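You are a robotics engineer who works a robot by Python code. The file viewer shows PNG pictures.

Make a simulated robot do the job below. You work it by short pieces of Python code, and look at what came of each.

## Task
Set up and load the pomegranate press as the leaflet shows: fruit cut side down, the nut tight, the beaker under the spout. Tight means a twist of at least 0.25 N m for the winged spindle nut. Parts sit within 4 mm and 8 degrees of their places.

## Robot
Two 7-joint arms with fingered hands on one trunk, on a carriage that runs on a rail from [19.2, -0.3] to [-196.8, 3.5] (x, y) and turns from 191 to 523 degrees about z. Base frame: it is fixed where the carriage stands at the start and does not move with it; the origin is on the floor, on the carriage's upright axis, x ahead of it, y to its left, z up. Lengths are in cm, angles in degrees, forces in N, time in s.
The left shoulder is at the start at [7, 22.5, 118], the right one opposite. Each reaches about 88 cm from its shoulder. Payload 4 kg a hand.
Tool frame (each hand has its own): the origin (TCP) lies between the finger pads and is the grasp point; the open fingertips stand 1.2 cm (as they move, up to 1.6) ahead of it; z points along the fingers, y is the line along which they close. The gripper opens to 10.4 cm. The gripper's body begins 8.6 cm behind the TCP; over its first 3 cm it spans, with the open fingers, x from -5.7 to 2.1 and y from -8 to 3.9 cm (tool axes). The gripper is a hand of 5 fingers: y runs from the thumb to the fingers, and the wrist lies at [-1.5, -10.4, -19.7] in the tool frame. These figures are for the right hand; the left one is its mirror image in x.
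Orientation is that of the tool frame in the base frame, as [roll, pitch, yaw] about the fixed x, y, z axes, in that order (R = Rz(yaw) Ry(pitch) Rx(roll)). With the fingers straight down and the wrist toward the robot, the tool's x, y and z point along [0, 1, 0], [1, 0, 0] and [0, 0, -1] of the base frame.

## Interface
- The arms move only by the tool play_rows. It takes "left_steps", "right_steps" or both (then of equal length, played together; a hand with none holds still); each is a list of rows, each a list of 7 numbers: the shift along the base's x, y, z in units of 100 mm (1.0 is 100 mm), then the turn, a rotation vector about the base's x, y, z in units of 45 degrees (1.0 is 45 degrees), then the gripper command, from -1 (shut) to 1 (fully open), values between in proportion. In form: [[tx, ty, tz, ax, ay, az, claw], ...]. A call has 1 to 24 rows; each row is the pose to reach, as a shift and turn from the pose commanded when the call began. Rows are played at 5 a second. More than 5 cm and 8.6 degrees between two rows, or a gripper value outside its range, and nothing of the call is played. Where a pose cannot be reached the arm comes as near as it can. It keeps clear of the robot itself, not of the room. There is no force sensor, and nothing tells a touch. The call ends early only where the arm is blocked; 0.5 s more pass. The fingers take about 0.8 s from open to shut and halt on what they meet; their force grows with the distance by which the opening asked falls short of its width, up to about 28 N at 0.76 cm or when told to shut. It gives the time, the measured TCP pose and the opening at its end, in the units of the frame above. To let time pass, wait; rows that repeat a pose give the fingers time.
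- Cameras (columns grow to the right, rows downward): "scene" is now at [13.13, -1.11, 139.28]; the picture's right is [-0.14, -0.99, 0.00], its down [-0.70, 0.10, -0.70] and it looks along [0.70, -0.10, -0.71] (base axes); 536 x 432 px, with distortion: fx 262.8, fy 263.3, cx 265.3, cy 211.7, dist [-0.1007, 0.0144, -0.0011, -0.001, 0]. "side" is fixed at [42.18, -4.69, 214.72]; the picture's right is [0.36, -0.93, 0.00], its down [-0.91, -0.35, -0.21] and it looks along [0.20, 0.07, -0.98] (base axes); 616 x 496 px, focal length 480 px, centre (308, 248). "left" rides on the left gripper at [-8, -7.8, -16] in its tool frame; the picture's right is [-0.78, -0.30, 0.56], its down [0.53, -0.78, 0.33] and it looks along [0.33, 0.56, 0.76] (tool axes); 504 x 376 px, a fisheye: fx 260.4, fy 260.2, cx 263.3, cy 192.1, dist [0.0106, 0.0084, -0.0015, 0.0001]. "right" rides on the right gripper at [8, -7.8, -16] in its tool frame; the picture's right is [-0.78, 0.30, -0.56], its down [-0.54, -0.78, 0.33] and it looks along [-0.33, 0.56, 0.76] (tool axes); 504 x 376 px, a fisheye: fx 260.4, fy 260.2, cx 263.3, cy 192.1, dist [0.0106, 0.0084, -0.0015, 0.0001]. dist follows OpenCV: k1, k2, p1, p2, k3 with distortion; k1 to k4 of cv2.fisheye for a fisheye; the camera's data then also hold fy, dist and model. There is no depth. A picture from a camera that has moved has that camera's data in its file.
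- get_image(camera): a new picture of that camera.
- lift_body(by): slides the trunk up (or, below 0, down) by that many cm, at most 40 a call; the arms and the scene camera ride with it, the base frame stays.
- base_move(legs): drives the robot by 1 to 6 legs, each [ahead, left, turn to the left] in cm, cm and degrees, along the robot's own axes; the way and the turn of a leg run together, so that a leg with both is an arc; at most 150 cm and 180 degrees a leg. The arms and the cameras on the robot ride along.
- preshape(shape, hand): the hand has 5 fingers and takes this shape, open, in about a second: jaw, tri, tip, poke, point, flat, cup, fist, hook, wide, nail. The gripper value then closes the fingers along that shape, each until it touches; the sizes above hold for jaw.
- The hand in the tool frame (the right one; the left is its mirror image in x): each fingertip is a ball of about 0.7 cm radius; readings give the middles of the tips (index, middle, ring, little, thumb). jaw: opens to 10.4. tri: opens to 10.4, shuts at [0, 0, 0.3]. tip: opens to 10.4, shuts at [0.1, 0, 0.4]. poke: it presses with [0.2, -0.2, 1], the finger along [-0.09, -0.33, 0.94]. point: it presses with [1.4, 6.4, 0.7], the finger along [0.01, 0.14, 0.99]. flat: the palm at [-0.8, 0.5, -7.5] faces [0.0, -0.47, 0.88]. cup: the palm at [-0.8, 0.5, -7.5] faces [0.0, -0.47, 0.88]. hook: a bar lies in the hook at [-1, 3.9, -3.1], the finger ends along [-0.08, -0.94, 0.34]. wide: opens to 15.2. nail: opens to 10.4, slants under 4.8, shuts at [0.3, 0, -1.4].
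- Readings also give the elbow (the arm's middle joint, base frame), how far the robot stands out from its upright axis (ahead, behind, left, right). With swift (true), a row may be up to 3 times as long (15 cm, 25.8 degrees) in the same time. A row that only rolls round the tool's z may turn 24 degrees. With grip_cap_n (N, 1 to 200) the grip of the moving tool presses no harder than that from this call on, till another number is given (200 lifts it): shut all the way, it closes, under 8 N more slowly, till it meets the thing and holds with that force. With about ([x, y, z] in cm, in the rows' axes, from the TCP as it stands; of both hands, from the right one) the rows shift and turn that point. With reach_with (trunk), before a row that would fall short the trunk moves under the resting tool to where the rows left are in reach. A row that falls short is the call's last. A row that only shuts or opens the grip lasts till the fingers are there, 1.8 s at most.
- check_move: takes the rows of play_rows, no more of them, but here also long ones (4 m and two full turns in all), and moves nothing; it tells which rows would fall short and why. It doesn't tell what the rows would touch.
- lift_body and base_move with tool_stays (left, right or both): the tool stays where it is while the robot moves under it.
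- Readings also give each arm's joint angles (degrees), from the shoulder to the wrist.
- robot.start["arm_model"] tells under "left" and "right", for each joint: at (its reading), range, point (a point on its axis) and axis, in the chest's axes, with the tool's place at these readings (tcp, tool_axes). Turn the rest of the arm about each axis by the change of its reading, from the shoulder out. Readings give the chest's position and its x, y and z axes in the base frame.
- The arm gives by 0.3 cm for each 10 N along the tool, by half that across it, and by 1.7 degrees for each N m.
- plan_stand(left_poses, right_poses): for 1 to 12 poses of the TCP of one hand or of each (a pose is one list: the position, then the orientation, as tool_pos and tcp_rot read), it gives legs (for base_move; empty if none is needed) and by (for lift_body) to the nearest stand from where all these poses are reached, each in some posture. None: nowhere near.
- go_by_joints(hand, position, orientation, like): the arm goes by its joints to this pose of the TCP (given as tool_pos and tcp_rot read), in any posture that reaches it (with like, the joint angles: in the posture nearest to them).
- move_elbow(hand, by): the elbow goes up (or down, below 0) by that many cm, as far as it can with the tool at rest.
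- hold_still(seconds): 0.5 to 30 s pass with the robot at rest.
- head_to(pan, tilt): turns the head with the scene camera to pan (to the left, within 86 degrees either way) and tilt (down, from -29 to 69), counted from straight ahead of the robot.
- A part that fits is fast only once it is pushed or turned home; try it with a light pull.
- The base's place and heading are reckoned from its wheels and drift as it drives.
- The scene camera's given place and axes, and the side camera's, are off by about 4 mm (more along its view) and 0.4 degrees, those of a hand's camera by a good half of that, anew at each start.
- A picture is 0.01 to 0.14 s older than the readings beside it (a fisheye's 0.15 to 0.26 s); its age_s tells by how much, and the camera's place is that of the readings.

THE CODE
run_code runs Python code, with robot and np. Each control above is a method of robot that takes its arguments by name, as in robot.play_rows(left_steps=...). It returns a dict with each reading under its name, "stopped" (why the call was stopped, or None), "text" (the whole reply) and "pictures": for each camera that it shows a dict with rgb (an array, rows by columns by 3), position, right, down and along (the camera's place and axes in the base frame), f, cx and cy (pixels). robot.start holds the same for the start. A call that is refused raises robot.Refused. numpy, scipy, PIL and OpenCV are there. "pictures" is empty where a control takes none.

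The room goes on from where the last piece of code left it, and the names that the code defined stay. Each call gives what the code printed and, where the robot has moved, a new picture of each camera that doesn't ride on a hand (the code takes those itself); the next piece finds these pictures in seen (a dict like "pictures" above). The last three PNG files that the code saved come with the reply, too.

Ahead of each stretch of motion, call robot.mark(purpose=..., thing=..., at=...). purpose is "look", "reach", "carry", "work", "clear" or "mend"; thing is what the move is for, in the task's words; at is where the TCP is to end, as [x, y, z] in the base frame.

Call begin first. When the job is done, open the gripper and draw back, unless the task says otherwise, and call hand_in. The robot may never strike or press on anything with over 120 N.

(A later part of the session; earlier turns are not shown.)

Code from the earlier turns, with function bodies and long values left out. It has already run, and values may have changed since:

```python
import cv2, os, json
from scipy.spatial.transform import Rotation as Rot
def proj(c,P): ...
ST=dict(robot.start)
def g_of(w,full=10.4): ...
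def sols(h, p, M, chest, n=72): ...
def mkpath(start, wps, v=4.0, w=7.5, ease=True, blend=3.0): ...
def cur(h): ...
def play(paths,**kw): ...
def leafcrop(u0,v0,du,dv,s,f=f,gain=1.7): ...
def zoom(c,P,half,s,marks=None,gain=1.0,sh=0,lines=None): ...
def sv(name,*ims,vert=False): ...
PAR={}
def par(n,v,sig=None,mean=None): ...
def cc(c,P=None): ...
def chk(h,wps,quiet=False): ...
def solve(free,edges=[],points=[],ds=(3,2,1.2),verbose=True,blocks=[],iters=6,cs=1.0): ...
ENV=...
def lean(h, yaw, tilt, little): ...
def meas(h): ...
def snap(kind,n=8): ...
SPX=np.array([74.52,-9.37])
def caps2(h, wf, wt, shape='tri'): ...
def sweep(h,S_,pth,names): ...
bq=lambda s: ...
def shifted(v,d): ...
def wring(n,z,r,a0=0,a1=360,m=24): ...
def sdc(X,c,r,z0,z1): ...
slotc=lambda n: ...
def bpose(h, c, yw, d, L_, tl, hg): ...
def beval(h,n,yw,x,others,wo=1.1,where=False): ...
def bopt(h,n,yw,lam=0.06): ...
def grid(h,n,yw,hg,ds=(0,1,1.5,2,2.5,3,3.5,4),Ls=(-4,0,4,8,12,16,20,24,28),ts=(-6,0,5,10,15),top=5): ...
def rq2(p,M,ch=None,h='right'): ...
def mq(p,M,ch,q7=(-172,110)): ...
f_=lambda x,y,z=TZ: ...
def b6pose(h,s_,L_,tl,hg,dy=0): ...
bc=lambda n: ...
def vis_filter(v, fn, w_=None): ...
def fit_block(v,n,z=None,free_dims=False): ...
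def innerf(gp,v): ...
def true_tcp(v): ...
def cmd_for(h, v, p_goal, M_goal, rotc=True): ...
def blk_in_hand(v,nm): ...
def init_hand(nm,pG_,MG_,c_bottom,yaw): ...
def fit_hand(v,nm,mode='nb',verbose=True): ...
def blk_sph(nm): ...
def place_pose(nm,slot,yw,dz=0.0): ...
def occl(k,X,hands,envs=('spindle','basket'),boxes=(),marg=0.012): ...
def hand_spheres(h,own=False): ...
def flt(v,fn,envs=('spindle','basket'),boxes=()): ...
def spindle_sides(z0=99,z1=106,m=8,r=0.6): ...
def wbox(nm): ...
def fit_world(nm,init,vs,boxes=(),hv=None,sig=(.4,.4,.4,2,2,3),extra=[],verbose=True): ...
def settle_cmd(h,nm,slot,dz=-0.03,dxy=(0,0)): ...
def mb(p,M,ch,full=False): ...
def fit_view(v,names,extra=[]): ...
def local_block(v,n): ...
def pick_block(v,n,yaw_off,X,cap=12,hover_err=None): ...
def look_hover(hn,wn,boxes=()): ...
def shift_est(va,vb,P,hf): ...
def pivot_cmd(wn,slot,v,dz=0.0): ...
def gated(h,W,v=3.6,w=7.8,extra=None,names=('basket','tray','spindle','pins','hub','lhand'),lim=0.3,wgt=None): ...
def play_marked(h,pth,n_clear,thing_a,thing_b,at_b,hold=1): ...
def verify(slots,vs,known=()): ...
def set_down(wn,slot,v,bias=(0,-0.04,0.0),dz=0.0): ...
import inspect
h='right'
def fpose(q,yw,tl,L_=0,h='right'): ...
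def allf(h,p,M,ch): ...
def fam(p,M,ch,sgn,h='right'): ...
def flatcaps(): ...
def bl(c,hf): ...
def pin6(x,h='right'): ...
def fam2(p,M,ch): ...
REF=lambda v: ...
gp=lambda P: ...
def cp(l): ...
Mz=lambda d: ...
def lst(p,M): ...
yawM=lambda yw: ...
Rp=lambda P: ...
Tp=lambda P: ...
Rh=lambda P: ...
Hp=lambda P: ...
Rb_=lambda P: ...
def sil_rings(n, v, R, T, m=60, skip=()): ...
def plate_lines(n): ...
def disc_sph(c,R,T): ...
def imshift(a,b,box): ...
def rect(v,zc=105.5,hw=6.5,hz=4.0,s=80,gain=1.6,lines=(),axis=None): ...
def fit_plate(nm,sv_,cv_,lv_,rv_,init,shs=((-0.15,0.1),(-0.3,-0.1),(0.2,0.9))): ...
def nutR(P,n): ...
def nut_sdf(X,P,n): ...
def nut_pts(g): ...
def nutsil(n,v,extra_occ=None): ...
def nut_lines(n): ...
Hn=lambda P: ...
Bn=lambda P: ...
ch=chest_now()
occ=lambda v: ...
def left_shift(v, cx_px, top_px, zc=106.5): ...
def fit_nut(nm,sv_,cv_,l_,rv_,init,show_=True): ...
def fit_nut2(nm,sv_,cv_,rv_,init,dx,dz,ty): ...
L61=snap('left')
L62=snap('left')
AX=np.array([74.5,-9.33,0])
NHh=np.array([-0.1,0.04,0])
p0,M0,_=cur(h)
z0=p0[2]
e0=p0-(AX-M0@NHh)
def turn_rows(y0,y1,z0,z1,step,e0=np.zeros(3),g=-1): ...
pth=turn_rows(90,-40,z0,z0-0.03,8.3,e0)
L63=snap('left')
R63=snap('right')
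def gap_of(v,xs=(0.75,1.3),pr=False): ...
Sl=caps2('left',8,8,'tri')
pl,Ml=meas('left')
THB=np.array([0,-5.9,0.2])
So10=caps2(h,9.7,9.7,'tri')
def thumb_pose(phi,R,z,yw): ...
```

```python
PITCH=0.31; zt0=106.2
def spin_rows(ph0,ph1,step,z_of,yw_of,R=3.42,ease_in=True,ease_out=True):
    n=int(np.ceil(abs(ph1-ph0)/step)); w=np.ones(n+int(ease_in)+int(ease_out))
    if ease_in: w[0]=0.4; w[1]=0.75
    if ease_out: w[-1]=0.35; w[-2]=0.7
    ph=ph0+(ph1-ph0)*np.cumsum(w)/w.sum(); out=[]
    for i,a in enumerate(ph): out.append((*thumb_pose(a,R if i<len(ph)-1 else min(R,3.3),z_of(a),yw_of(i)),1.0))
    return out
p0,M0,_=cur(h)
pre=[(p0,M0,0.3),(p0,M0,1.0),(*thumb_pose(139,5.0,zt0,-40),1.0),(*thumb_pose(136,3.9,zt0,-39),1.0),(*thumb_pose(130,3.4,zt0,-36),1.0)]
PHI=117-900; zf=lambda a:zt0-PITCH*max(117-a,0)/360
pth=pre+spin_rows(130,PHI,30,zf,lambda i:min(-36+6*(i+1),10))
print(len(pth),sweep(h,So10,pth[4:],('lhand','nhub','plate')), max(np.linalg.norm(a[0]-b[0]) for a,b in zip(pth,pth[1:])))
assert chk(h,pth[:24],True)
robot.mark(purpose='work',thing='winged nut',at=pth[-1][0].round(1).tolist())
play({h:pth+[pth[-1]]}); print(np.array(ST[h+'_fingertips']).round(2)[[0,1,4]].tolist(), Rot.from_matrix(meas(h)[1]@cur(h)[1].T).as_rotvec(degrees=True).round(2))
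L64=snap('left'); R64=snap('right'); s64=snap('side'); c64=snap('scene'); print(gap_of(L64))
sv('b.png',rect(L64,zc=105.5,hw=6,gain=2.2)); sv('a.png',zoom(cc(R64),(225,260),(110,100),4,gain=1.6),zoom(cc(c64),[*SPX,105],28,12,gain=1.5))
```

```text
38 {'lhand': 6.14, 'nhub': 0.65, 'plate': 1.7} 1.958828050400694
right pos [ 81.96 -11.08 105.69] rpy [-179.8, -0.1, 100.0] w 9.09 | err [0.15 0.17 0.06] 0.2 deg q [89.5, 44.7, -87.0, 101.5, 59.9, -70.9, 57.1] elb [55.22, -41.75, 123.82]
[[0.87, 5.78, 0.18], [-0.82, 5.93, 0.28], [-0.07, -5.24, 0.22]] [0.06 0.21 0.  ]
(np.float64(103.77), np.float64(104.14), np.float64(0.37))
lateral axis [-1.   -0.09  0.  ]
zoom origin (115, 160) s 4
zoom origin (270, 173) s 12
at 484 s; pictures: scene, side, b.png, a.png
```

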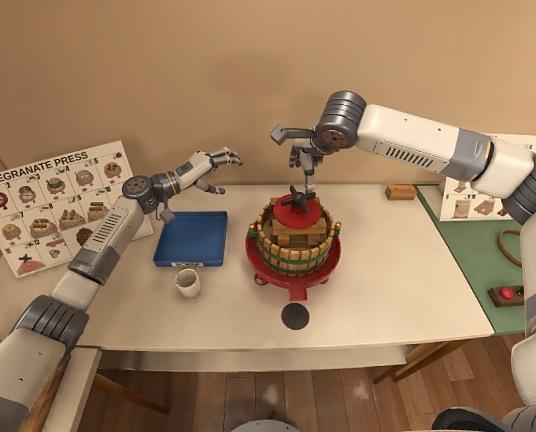

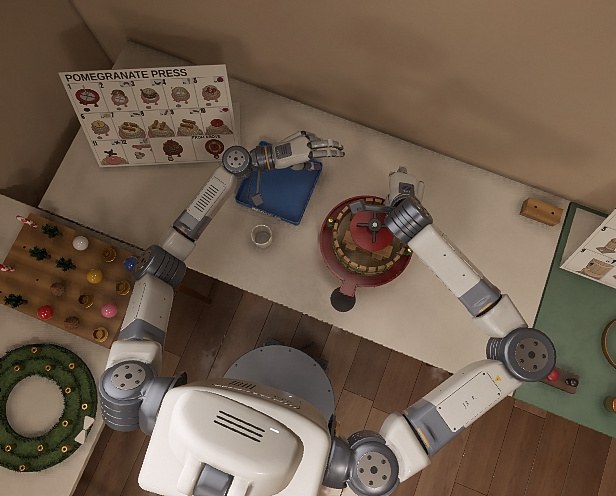

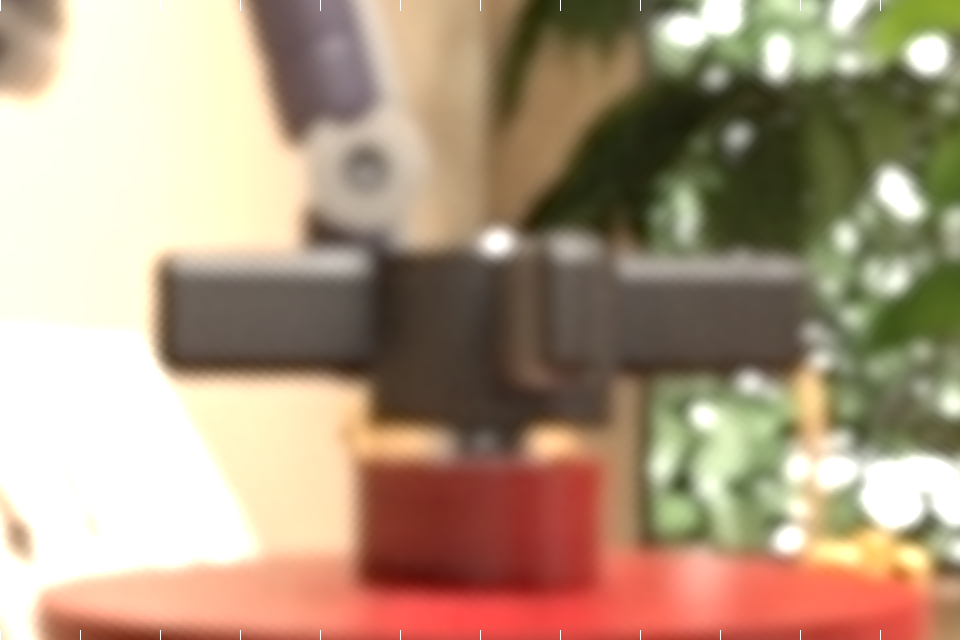

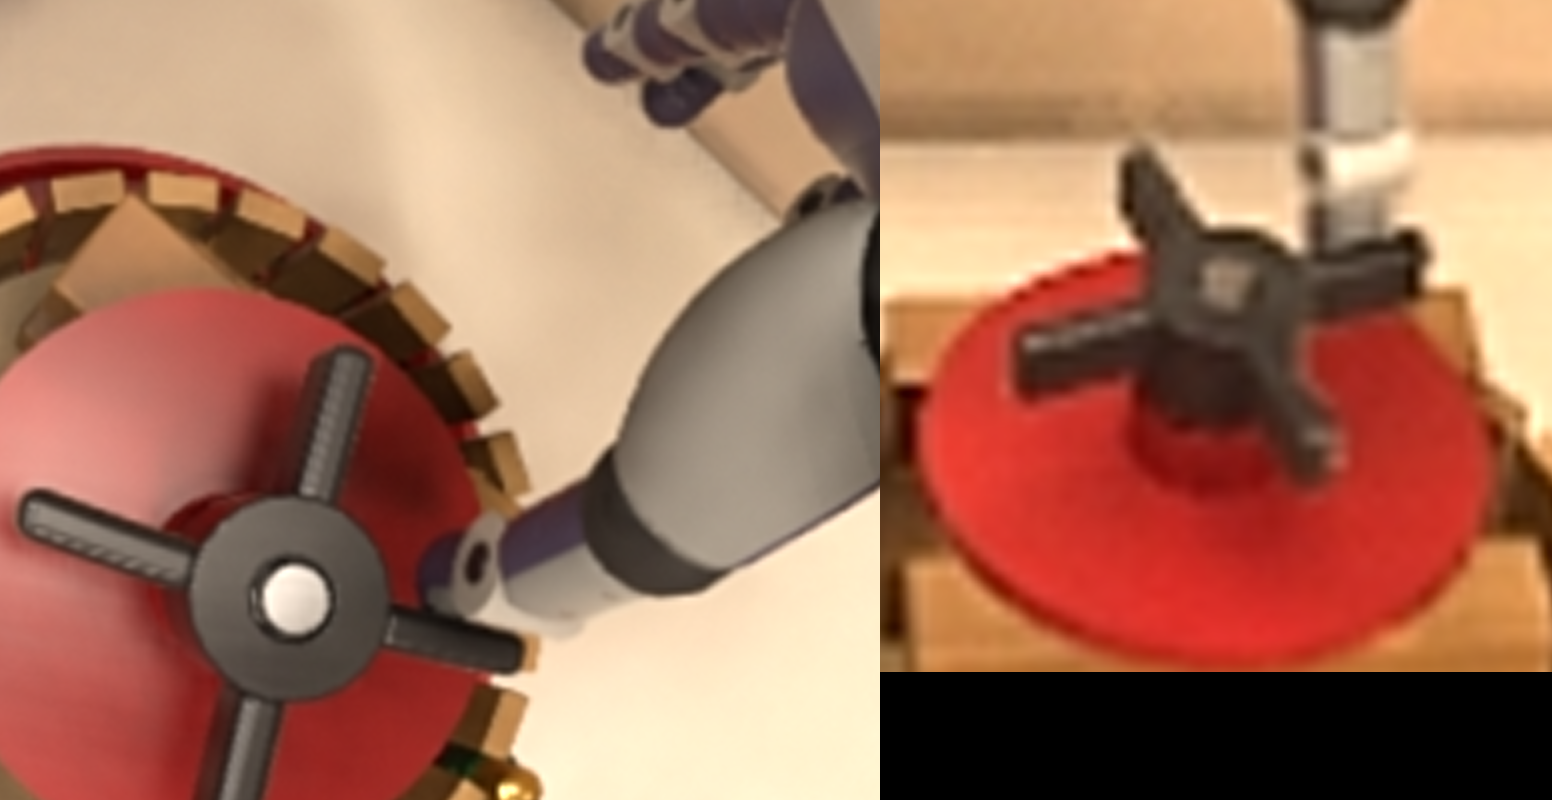

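```python
import time
PH2=PHI-385; pth=spin_rows(PHI,PH2,29,zf,lambda i:min(10+7.6*(i+1),115))
ENV['nhub']=lambda X:sdc(X,AX[:2],1.58,103.9,106.4)
print(len(pth),sweep(h,So10,pth,('lhand','nhub','plate')), max(np.linalg.norm(a[0]-b[0]) for a,b in zip(pth,pth[1:])))
assert chk(h,pth,True)
robot.mark(purpose='work',thing='winged nut',at=pth[-1][0].round(1).tolist())
play({h:pth+[pth[-1]]}); print(np.array(ST[h+'_fingertips']).round(2)[[0,1,4]].tolist(), Rot.from_matrix(meas(h)[1]@cur(h)[1].T).as_rotvec(degrees=True).round(2))
L65=snap('left'); R65=snap('right'); s65=snap('side'); c65=snap('scene'); print(gap_of(L65))
sv('b.png',rect(L65,zc=105.5,hw=6,gain=2.2)); sv('a.png',zoom(cc(R65),(225,260),(110,100),4,gain=1.6),zoom(cc(c65),[*SPX,105],28,12,gain=1.5))
```

```text
16 {'lhand': 6.05, 'nhub': 0.59, 'plate': 1.24} 2.3796010763848328
right pos [ 72.17  -7.12 105.24] rpy [-179.8, -0.4, -154.9] w 9.09 | err [ 0.05  0.16 -0.05] 0.5 deg q [81.1, 39.6, -75.1, 86.7, 115.5, -82.2, -63.3] elb [56.71, -39.35, 120.27]
[[0.87, 5.78, 0.18], [-0.82, 5.93, 0.28], [0.07, -5.74, 0.15]] [-0.35  0.28  0.11]
(np.float64(102.6), np.float64(104.46), np.float64(1.86))
lateral axis [-1.   -0.09  0.  ]
zoom origin (115, 160) s 4
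zoom origin (270, 173) s 12
at 495 s; pictures: scene, side, b.png, a.png
```

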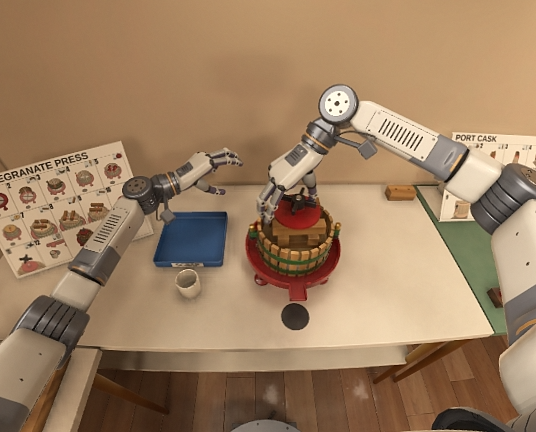

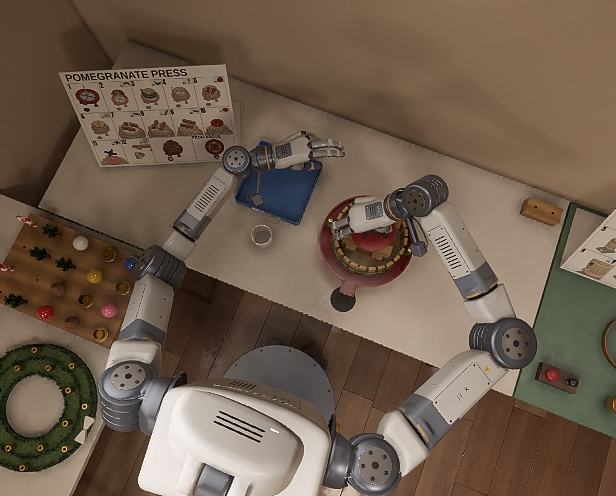

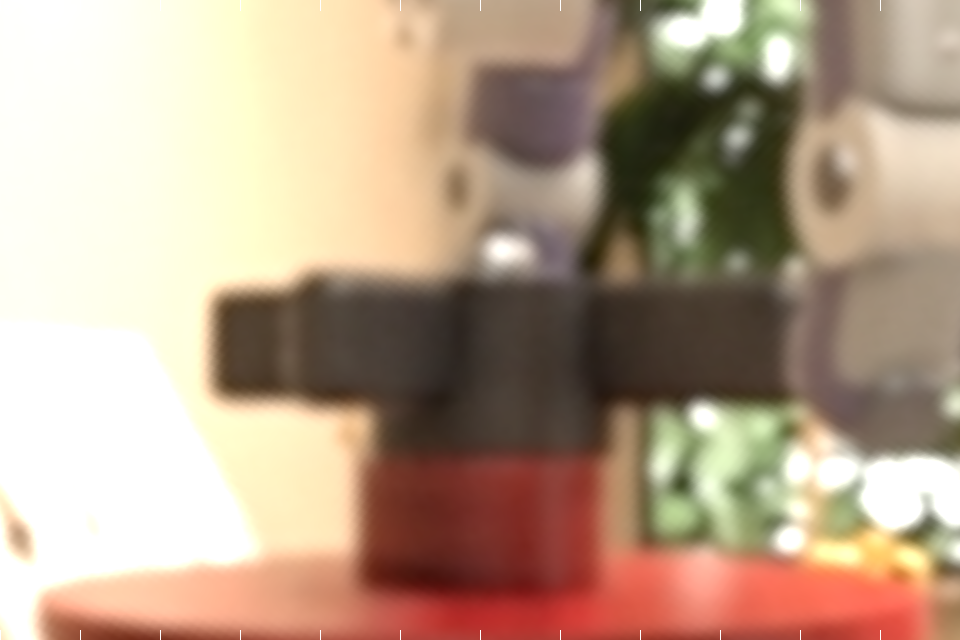

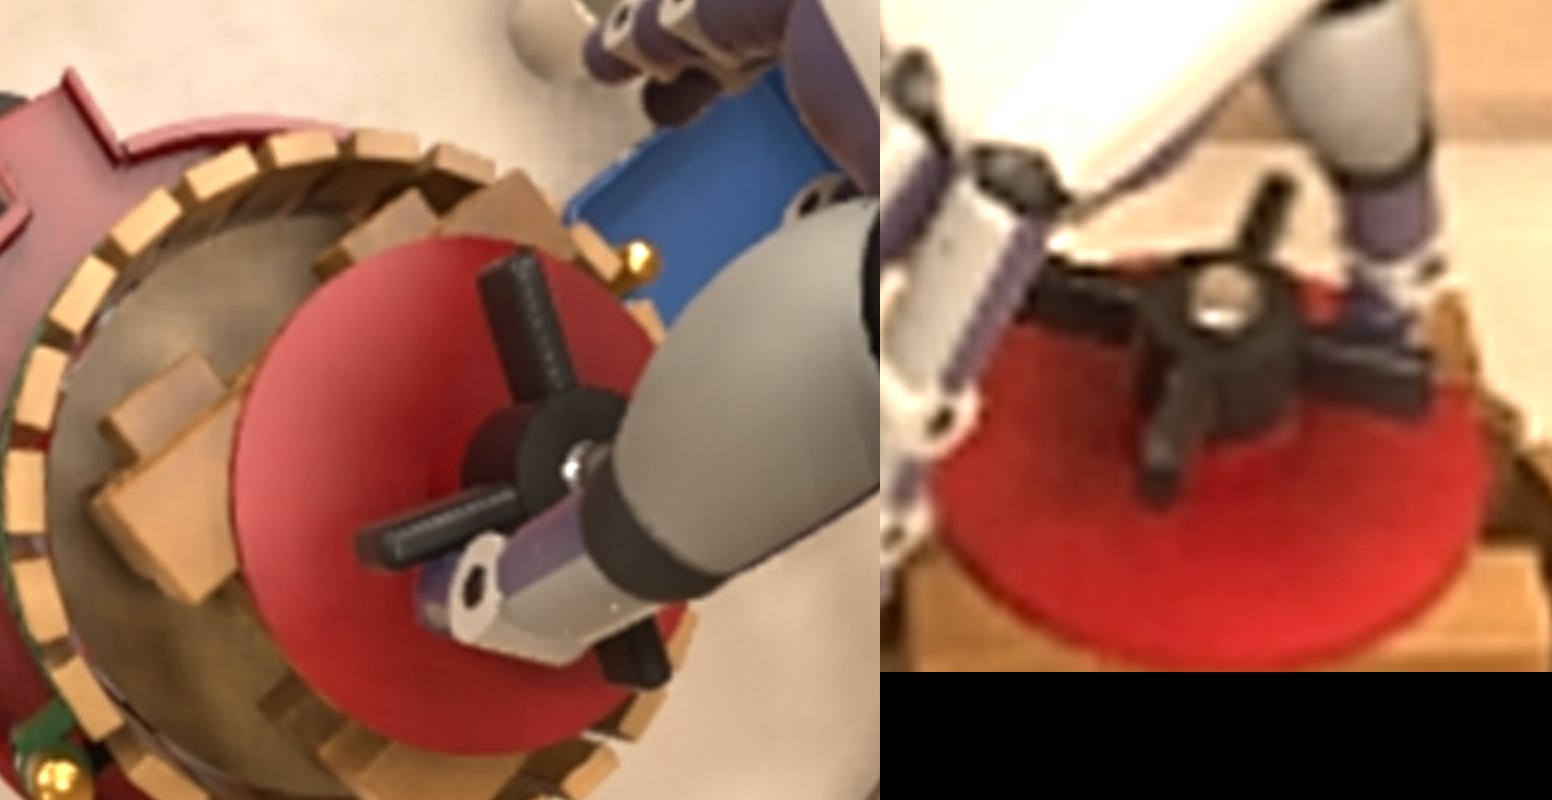

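```python
def nut_ang(rv_,init,z=103.8,extra=(),show_=True):
    par('na',[*SPX,z,0,0,init],[.03,.03,.15,.2,.2,10]); par('v_'+rv_['name'],np.zeros(6),[.25]*3+[.25]*3)
    for ds in[(5,3),(2,1.5,1.2)]:
        E=[(v,nutsil('na',v,occ(v)),'dark') for v in(rv_,*extra)]+[(rv_,flt(rv_,wring('pw4',Tp,Rp,m=48),envs=()),'red')]
        solve(['na','v_'+rv_['name']],E,ds=ds,verbose=False)
    print('nut angle',PAR['na'][5].round(1),'z',PAR['na'][2].round(2),'true-read',(true_tcp(rv_)[0]-meas(h)[0]).round(2))
    return zoom(cc(rv_),(235,250),(90,90),4,gain=1.6,lines=nut_lines('na'))
im=nut_ang(R65,72,extra=(shifted(c65,(-0.3,-0.1)),)); sv('a.png',im,zoom(cc(c65),[*SPX,105],28,12,gain=1.5,lines=nut_lines('na')))
```

```text
nut angle 66.4 z 103.85 true-read [0.01 0.11 0.16]
zoom origin (145, 160) s 4
zoom origin (270, 173) s 12
at 495 s; pictures: a.png
```

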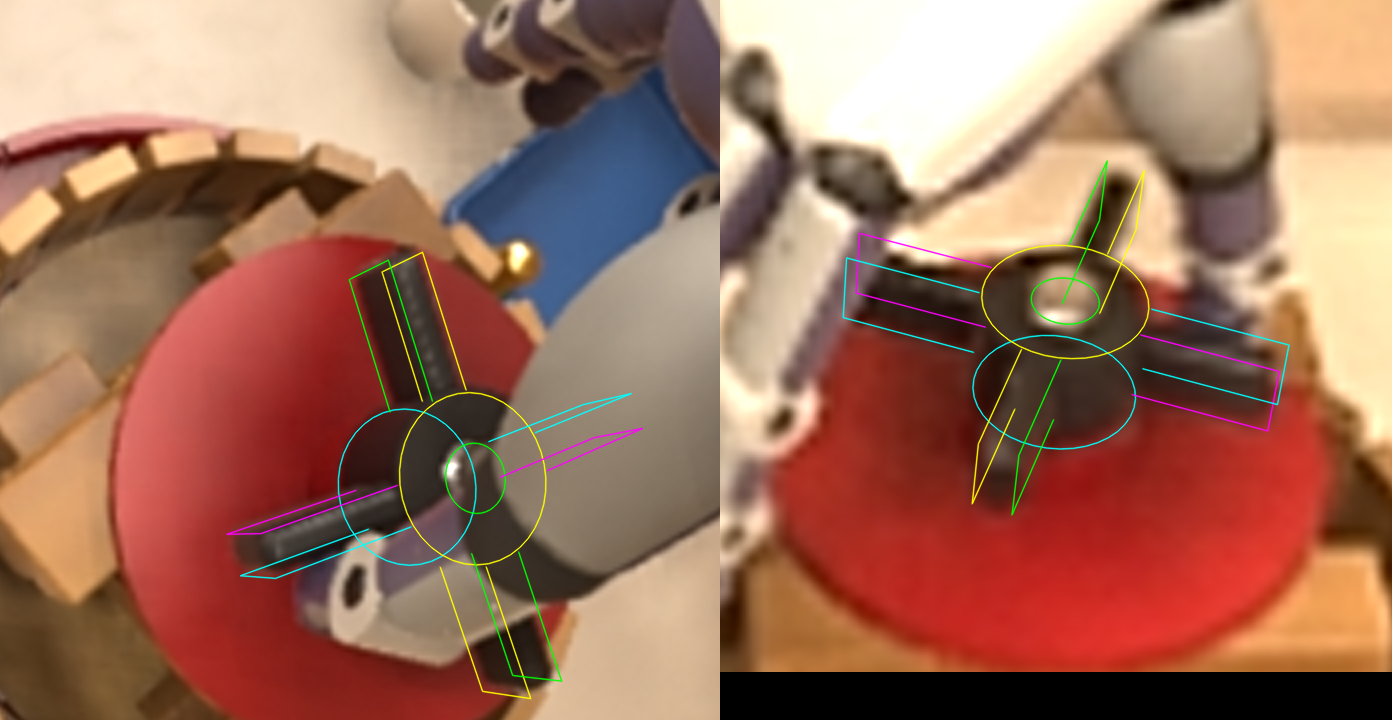

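```python
def grip_pose(yw,z=105.35):
    M=lean('right',yw,0,0); p=AX-M@NHh+[0,-0.05,0]; p[2]=z; return p,M
def lag(): return Rot.from_matrix(meas(h)[1]@cur(h)[1].T).as_rotvec(degrees=True).round(2)
p0,M0,_=cur(h); pg,Mg=grip_pose(109)
pth=mkpath(cur(h),[(p0+(pg-p0)*0.55,Mg,g_of(8)),(pg,Mg,g_of(4.8))],1.3,5)
robot.mark(purpose='work',thing='winged nut',at=pg.round(1).tolist())
play({h:pth}); print('free',lag())
play({h:[(pg,Mg,-1)]},grip_cap_n=28); print('gripped',lag(),np.array(ST[h+'_fingertips']).round(2)[[0,1,4]].tolist())
YW=109
def twist(d,step=5):
    global YW
    n=int(np.ceil(d/step)); play({h:[(*grip_pose(YW-d*(i+1)/n),-1) for i in range(n)]+[(*grip_pose(YW-d),-1)]}); YW-=d
    print('yaw',YW,'lag',lag(),np.array(ST[h+'_fingertips']).round(2)[[0,1,4]].tolist())
twist(25); R66=snap('right'); im=nut_ang(R66,YW-42); sv('a.png',im); print('nut-hand',(PAR['na'][5]-YW).round(1))
```

```text
right pos [ 74.27  -9.24 105.46] rpy [-179.6, 0.0, -160.8] w 6.85 | err [-0.15  0.21  0.11] 0.4 deg q [80.8, 41.5, -74.3, 84.3, 114.5, -81.2, -62.2] elb [56.22, -40.48, 120.16]
free [-0.38 -0.13  0.2 ]
right pos [ 74.42  -9.38 105.34] rpy [-179.8, 0.0, -160.8] w 2.33 | err [-0.    0.07 -0.01] 0.3 deg q [80.8, 41.6, -74.4, 84.4, 114.4, -81.1, -62.2] elb [56.29, -40.42, 120.41]
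gripped [-0.19 -0.07  0.2 ] [[0.79, 1.9, 0.43], [-0.82, 1.84, 0.36], [0.06, -2.06, 0.24]]
right pos [ 74.37  -9.26 105.24] rpy [-179.8, -0.1, 174.0] w 2.19 | err [-0.03  0.15 -0.11] 0.2 deg q [81.7, 48.5, -77.0, 96.0, 105.5, -66.3, -34.7] elb [53.82, -43.81, 120.89]
yaw 84 lag [-0.19  0.12  0.  ] [[0.75, 1.72, 0.37], [-0.91, 2.02, 0.45], [-0.12, -1.97, 0.32]]
nut angle 44.6 z 103.99 true-read [-0.02  0.11  0.26]
zoom origin (145, 160) s 4
nut-hand -39.4
at 501 s; pictures: scene, side, a.png
```

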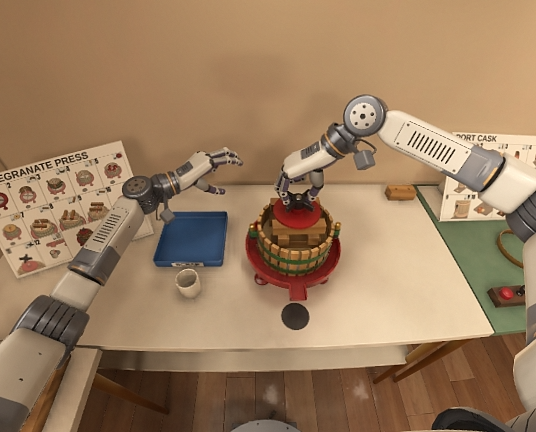

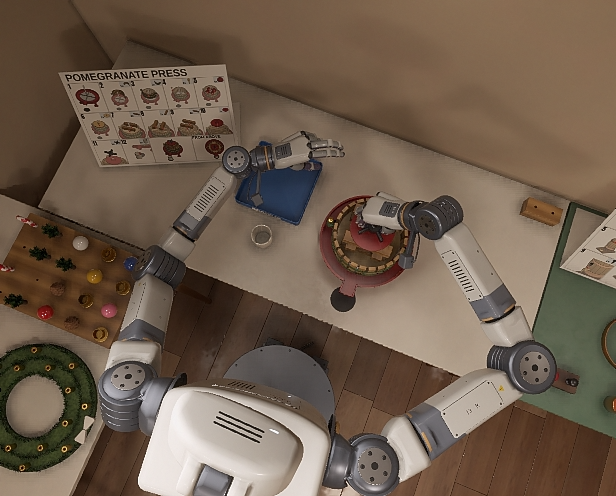

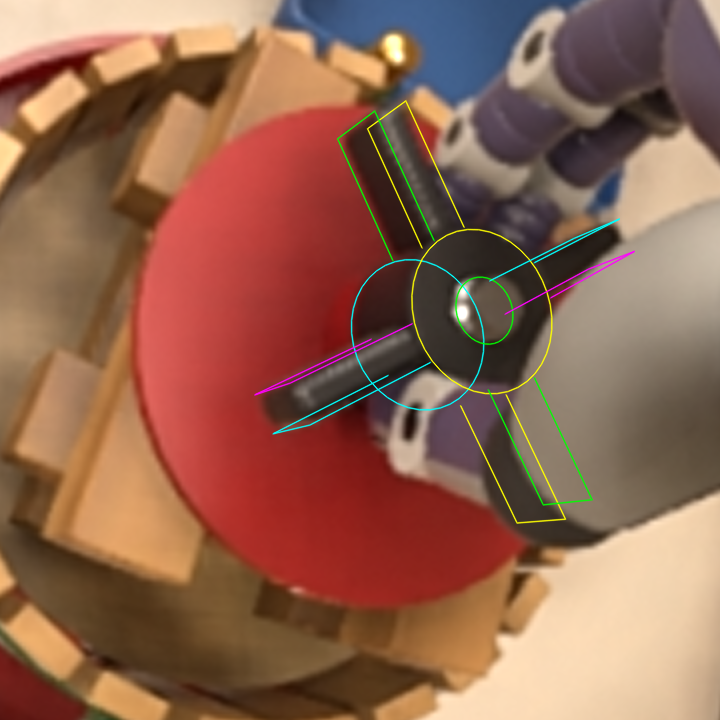

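```python
twist(30,6); R67=snap('right'); im=nut_ang(R67,YW-38); print('nut-hand',(PAR['na'][5]-YW).round(1))
L67=snap('left'); sv('a.png',im,rect(L67,zc=104.5,hw=6,gain=2.0))
```

```text
right pos [ 74.23  -9.13 105.26] rpy [-179.9, -0.3, 144.5] w 2.11 | err [-0.17  0.22 -0.09] 0.6 deg q [83.9, 52.6, -81.3, 108.1, 83.6, -58.1, 7.4] elb [52.08, -45.58, 122.57]
yaw 54 lag [0.09 0.3  0.5 ] [[0.83, 1.66, 0.4], [-0.73, 2.08, 0.4], [-0.28, -1.96, 0.28]]
nut angle 20.2 z 103.98 true-read [0.07 0.05 0.11]
zoom origin (145, 160) s 4
nut-hand -33.8
lateral axis [-1.   -0.09  0.  ]
at 502 s; pictures: scene, side, a.png
```

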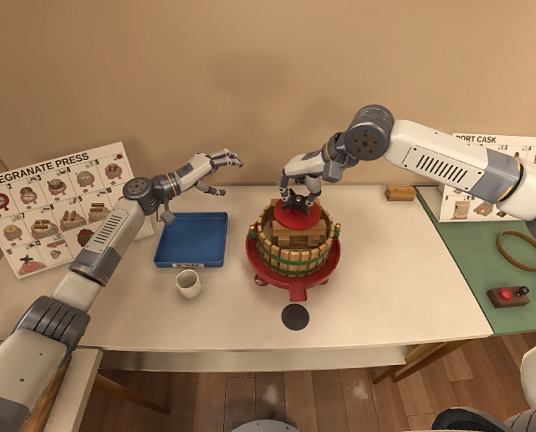

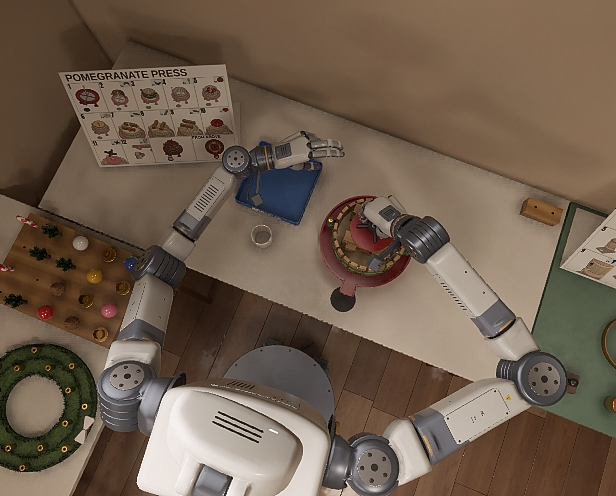

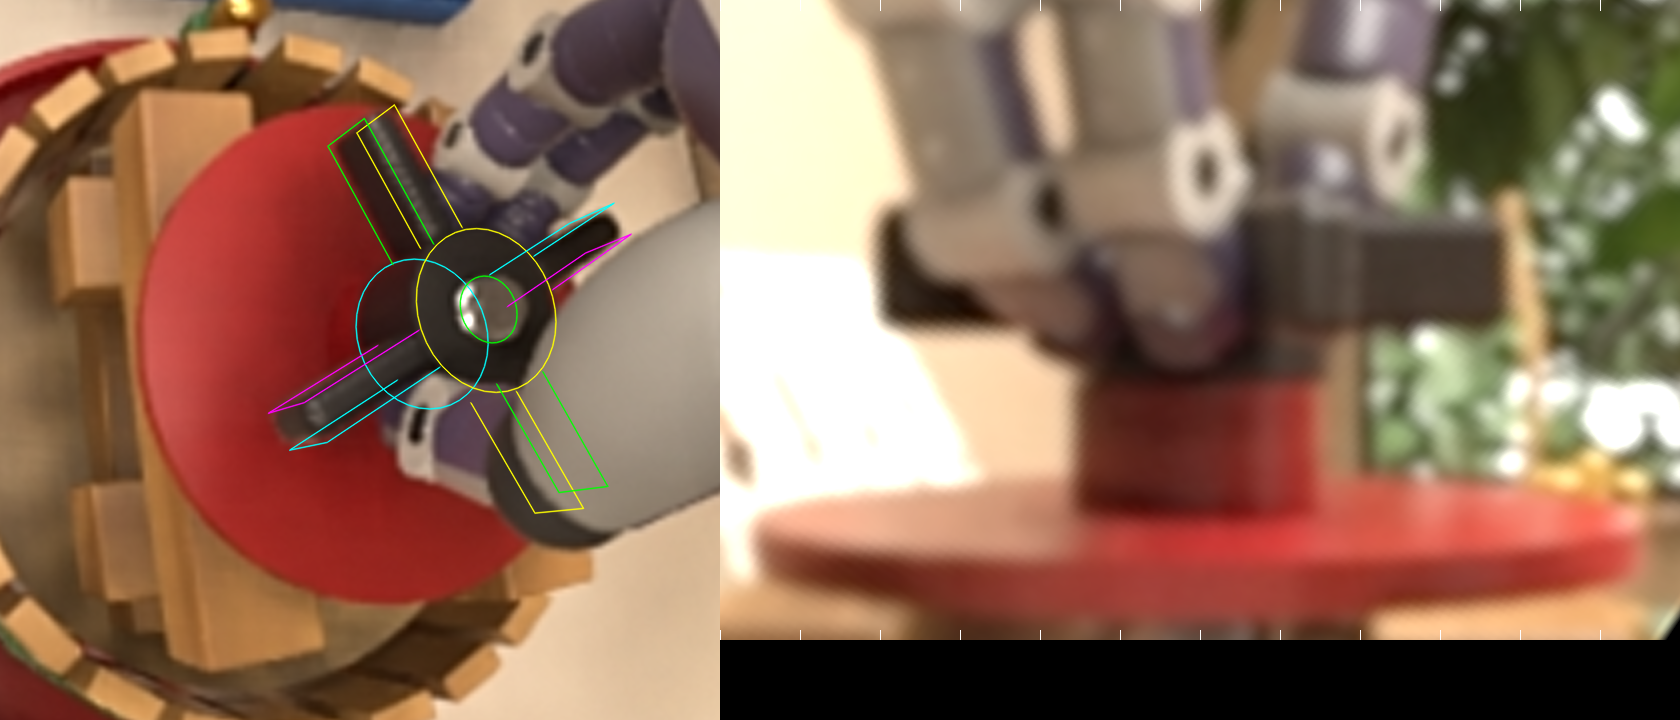

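```python
twist(20,5); R68=snap('right'); im=nut_ang(R68,YW-26); print('nut-hand',(PAR['na'][5]-YW).round(1))
sv('a.png',im)
```

```text
right pos [ 74.2   -8.94 105.36] rpy [180.0, -0.6, 124.8] w 2.08 | err [-0.22  0.38  0.01] 1.0 deg q [85.3, 51.8, -83.4, 113.9, 67.5, -62.7, 37.4] elb [52.67, -44.97, 122.89]
yaw 34 lag [0.5  0.34 0.8 ] [[0.66, 1.73, 0.43], [-0.8, 2.12, 0.39], [-0.41, -2.04, 0.18]]
nut angle 5.2 z 103.95 true-read [ 0.12 -0.04  0.15]
zoom origin (145, 160) s 4
nut-hand -28.8
at 503 s; pictures: scene, side, a.png
```

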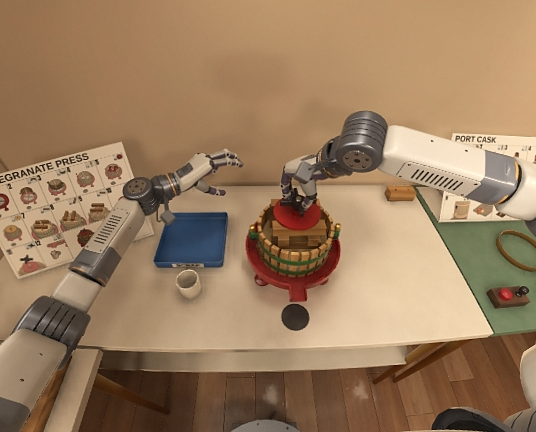

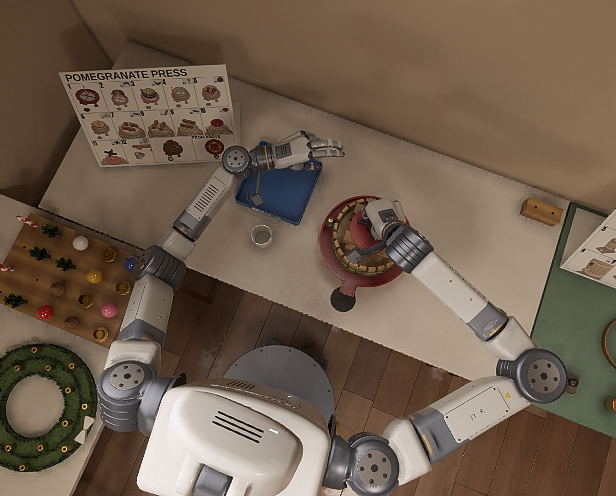

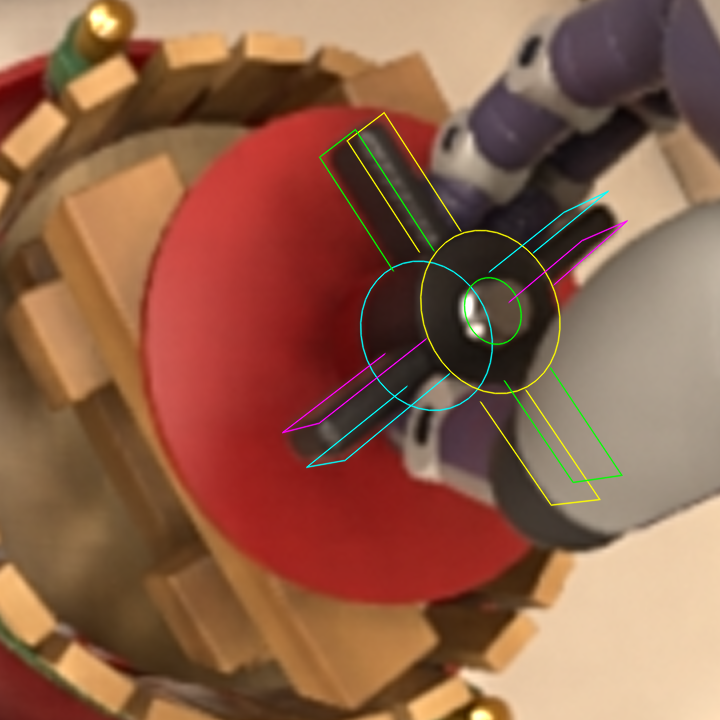

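```python
def tq():
    l=lag(); M=cur(h)[1]; ty=l@M[:,1]; e_=M.T@(meas(h)[0]-cur(h)[0]); return 'yaw lag %.2f, side tilt %.2f -> about %.2f N m; shift %s'%(l[2],ty,(l[2]-0.53*ty)/1.7,e_.round(2))
print(tq()); twist(18,4.5); print(tq()); R69=snap('right'); im=nut_ang(R69,YW-23); print('nut-hand',(PAR['na'][5]-YW).round(1))
sv('a.png',im)
```

```text
yaw lag 0.80, side tilt 0.60 -> about 0.28 N m; shift [ 0.44  0.03 -0.01]
right pos [ 74.27  -8.79 105.15] rpy [179.7, -0.7, 107.9] w 1.9 | err [-0.17  0.51 -0.2 ] 2.0 deg q [85.3, 48.8, -83.5, 116.8, 57.3, -72.9, 59.6] elb [53.85, -43.49, 122.64]
yaw 16 lag [ 0.76 -0.08  1.9 ] [[0.77, 1.66, 0.4], [-0.85, 2.12, 0.51], [-0.59, -1.93, 0.29]]
yaw lag 1.90, side tilt 0.71 -> about 0.90 N m; shift [ 0.53 -0.02  0.2 ]
nut angle -8.3 z 103.9 true-read [ 0.04 -0.06  0.29]
zoom origin (145, 160) s 4
nut-hand -24.3
at 505 s; pictures: scene, side, a.png
```

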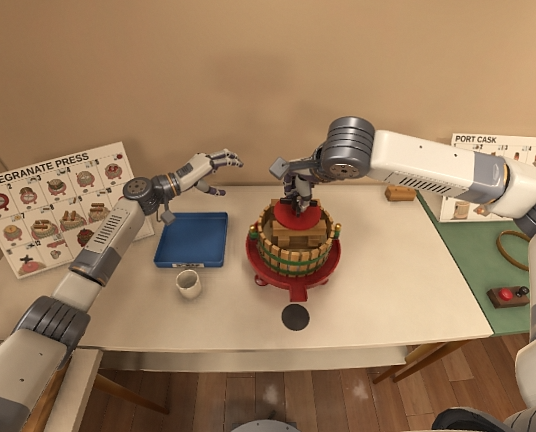

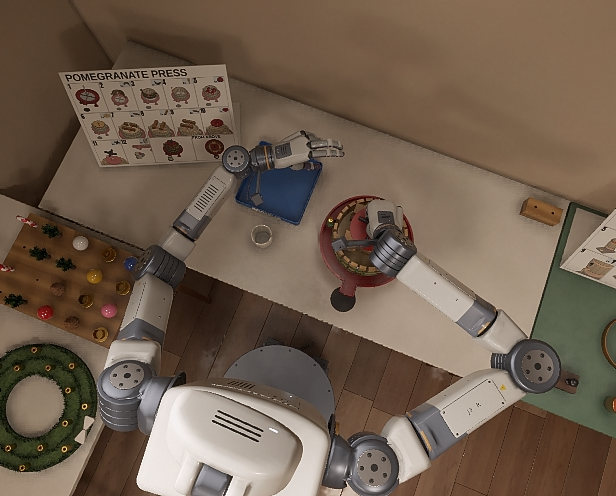

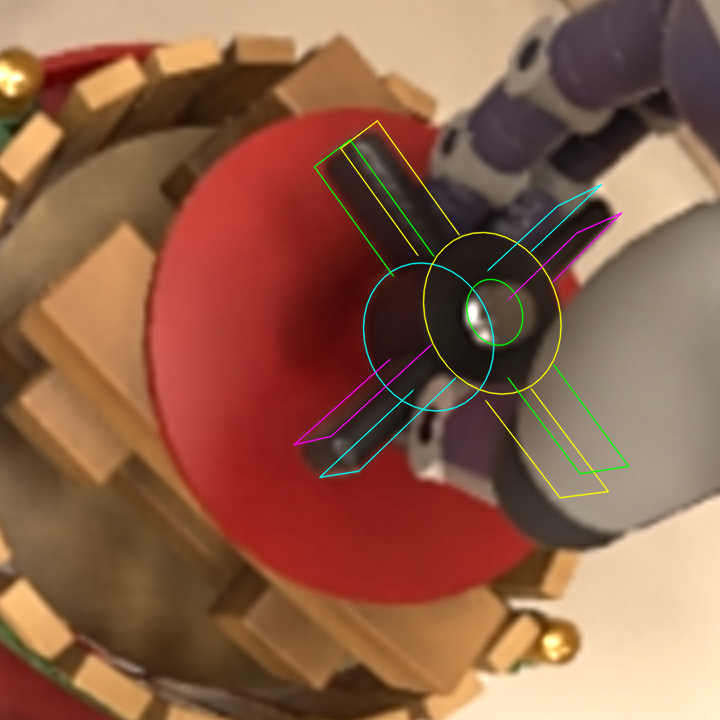

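```python
p0,M0,_=cur(h)
robot.mark(purpose='clear',thing='winged nut',at=(p0+[0,0,3]).round(1).tolist())
play({h:[(p0,M0,g_of(6.2))]*3}); print(tq(),np.array(ST[h+'_fingertips']).round(2)[[0,1,4]].tolist())
R70=snap('right'); im=nut_ang(R70,-8); sv('a.png',im)
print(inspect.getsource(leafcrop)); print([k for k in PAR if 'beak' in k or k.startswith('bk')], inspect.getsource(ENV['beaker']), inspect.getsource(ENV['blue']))
c70=snap('scene'); s70=snap('side'); L70=snap('left')
sv('b.png',zoom(cc(c70),[66.6,18.1,84],24,14,gain=1.1),zoom(cc(s70),[66.6,18.1,84],20,17,gain=1.4))
sv('c.png',zoom(cc(L70),(252,188),(252,188),2,gain=1.2))
```

```text
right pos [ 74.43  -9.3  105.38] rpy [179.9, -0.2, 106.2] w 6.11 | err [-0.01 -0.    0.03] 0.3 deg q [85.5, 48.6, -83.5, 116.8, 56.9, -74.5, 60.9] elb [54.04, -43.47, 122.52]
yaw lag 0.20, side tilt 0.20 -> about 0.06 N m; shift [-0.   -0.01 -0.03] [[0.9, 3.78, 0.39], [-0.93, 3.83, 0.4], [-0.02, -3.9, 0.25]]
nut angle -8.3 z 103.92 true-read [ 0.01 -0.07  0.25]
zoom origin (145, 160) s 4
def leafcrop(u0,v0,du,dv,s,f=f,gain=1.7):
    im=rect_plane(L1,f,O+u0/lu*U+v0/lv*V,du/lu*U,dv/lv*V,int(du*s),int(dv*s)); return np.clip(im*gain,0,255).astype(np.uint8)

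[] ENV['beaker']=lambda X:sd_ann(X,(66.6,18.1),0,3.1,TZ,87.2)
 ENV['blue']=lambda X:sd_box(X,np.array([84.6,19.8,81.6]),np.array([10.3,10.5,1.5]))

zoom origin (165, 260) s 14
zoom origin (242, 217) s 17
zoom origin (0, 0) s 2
at 507 s; pictures: scene, side, a.png, b.png, c.png
```

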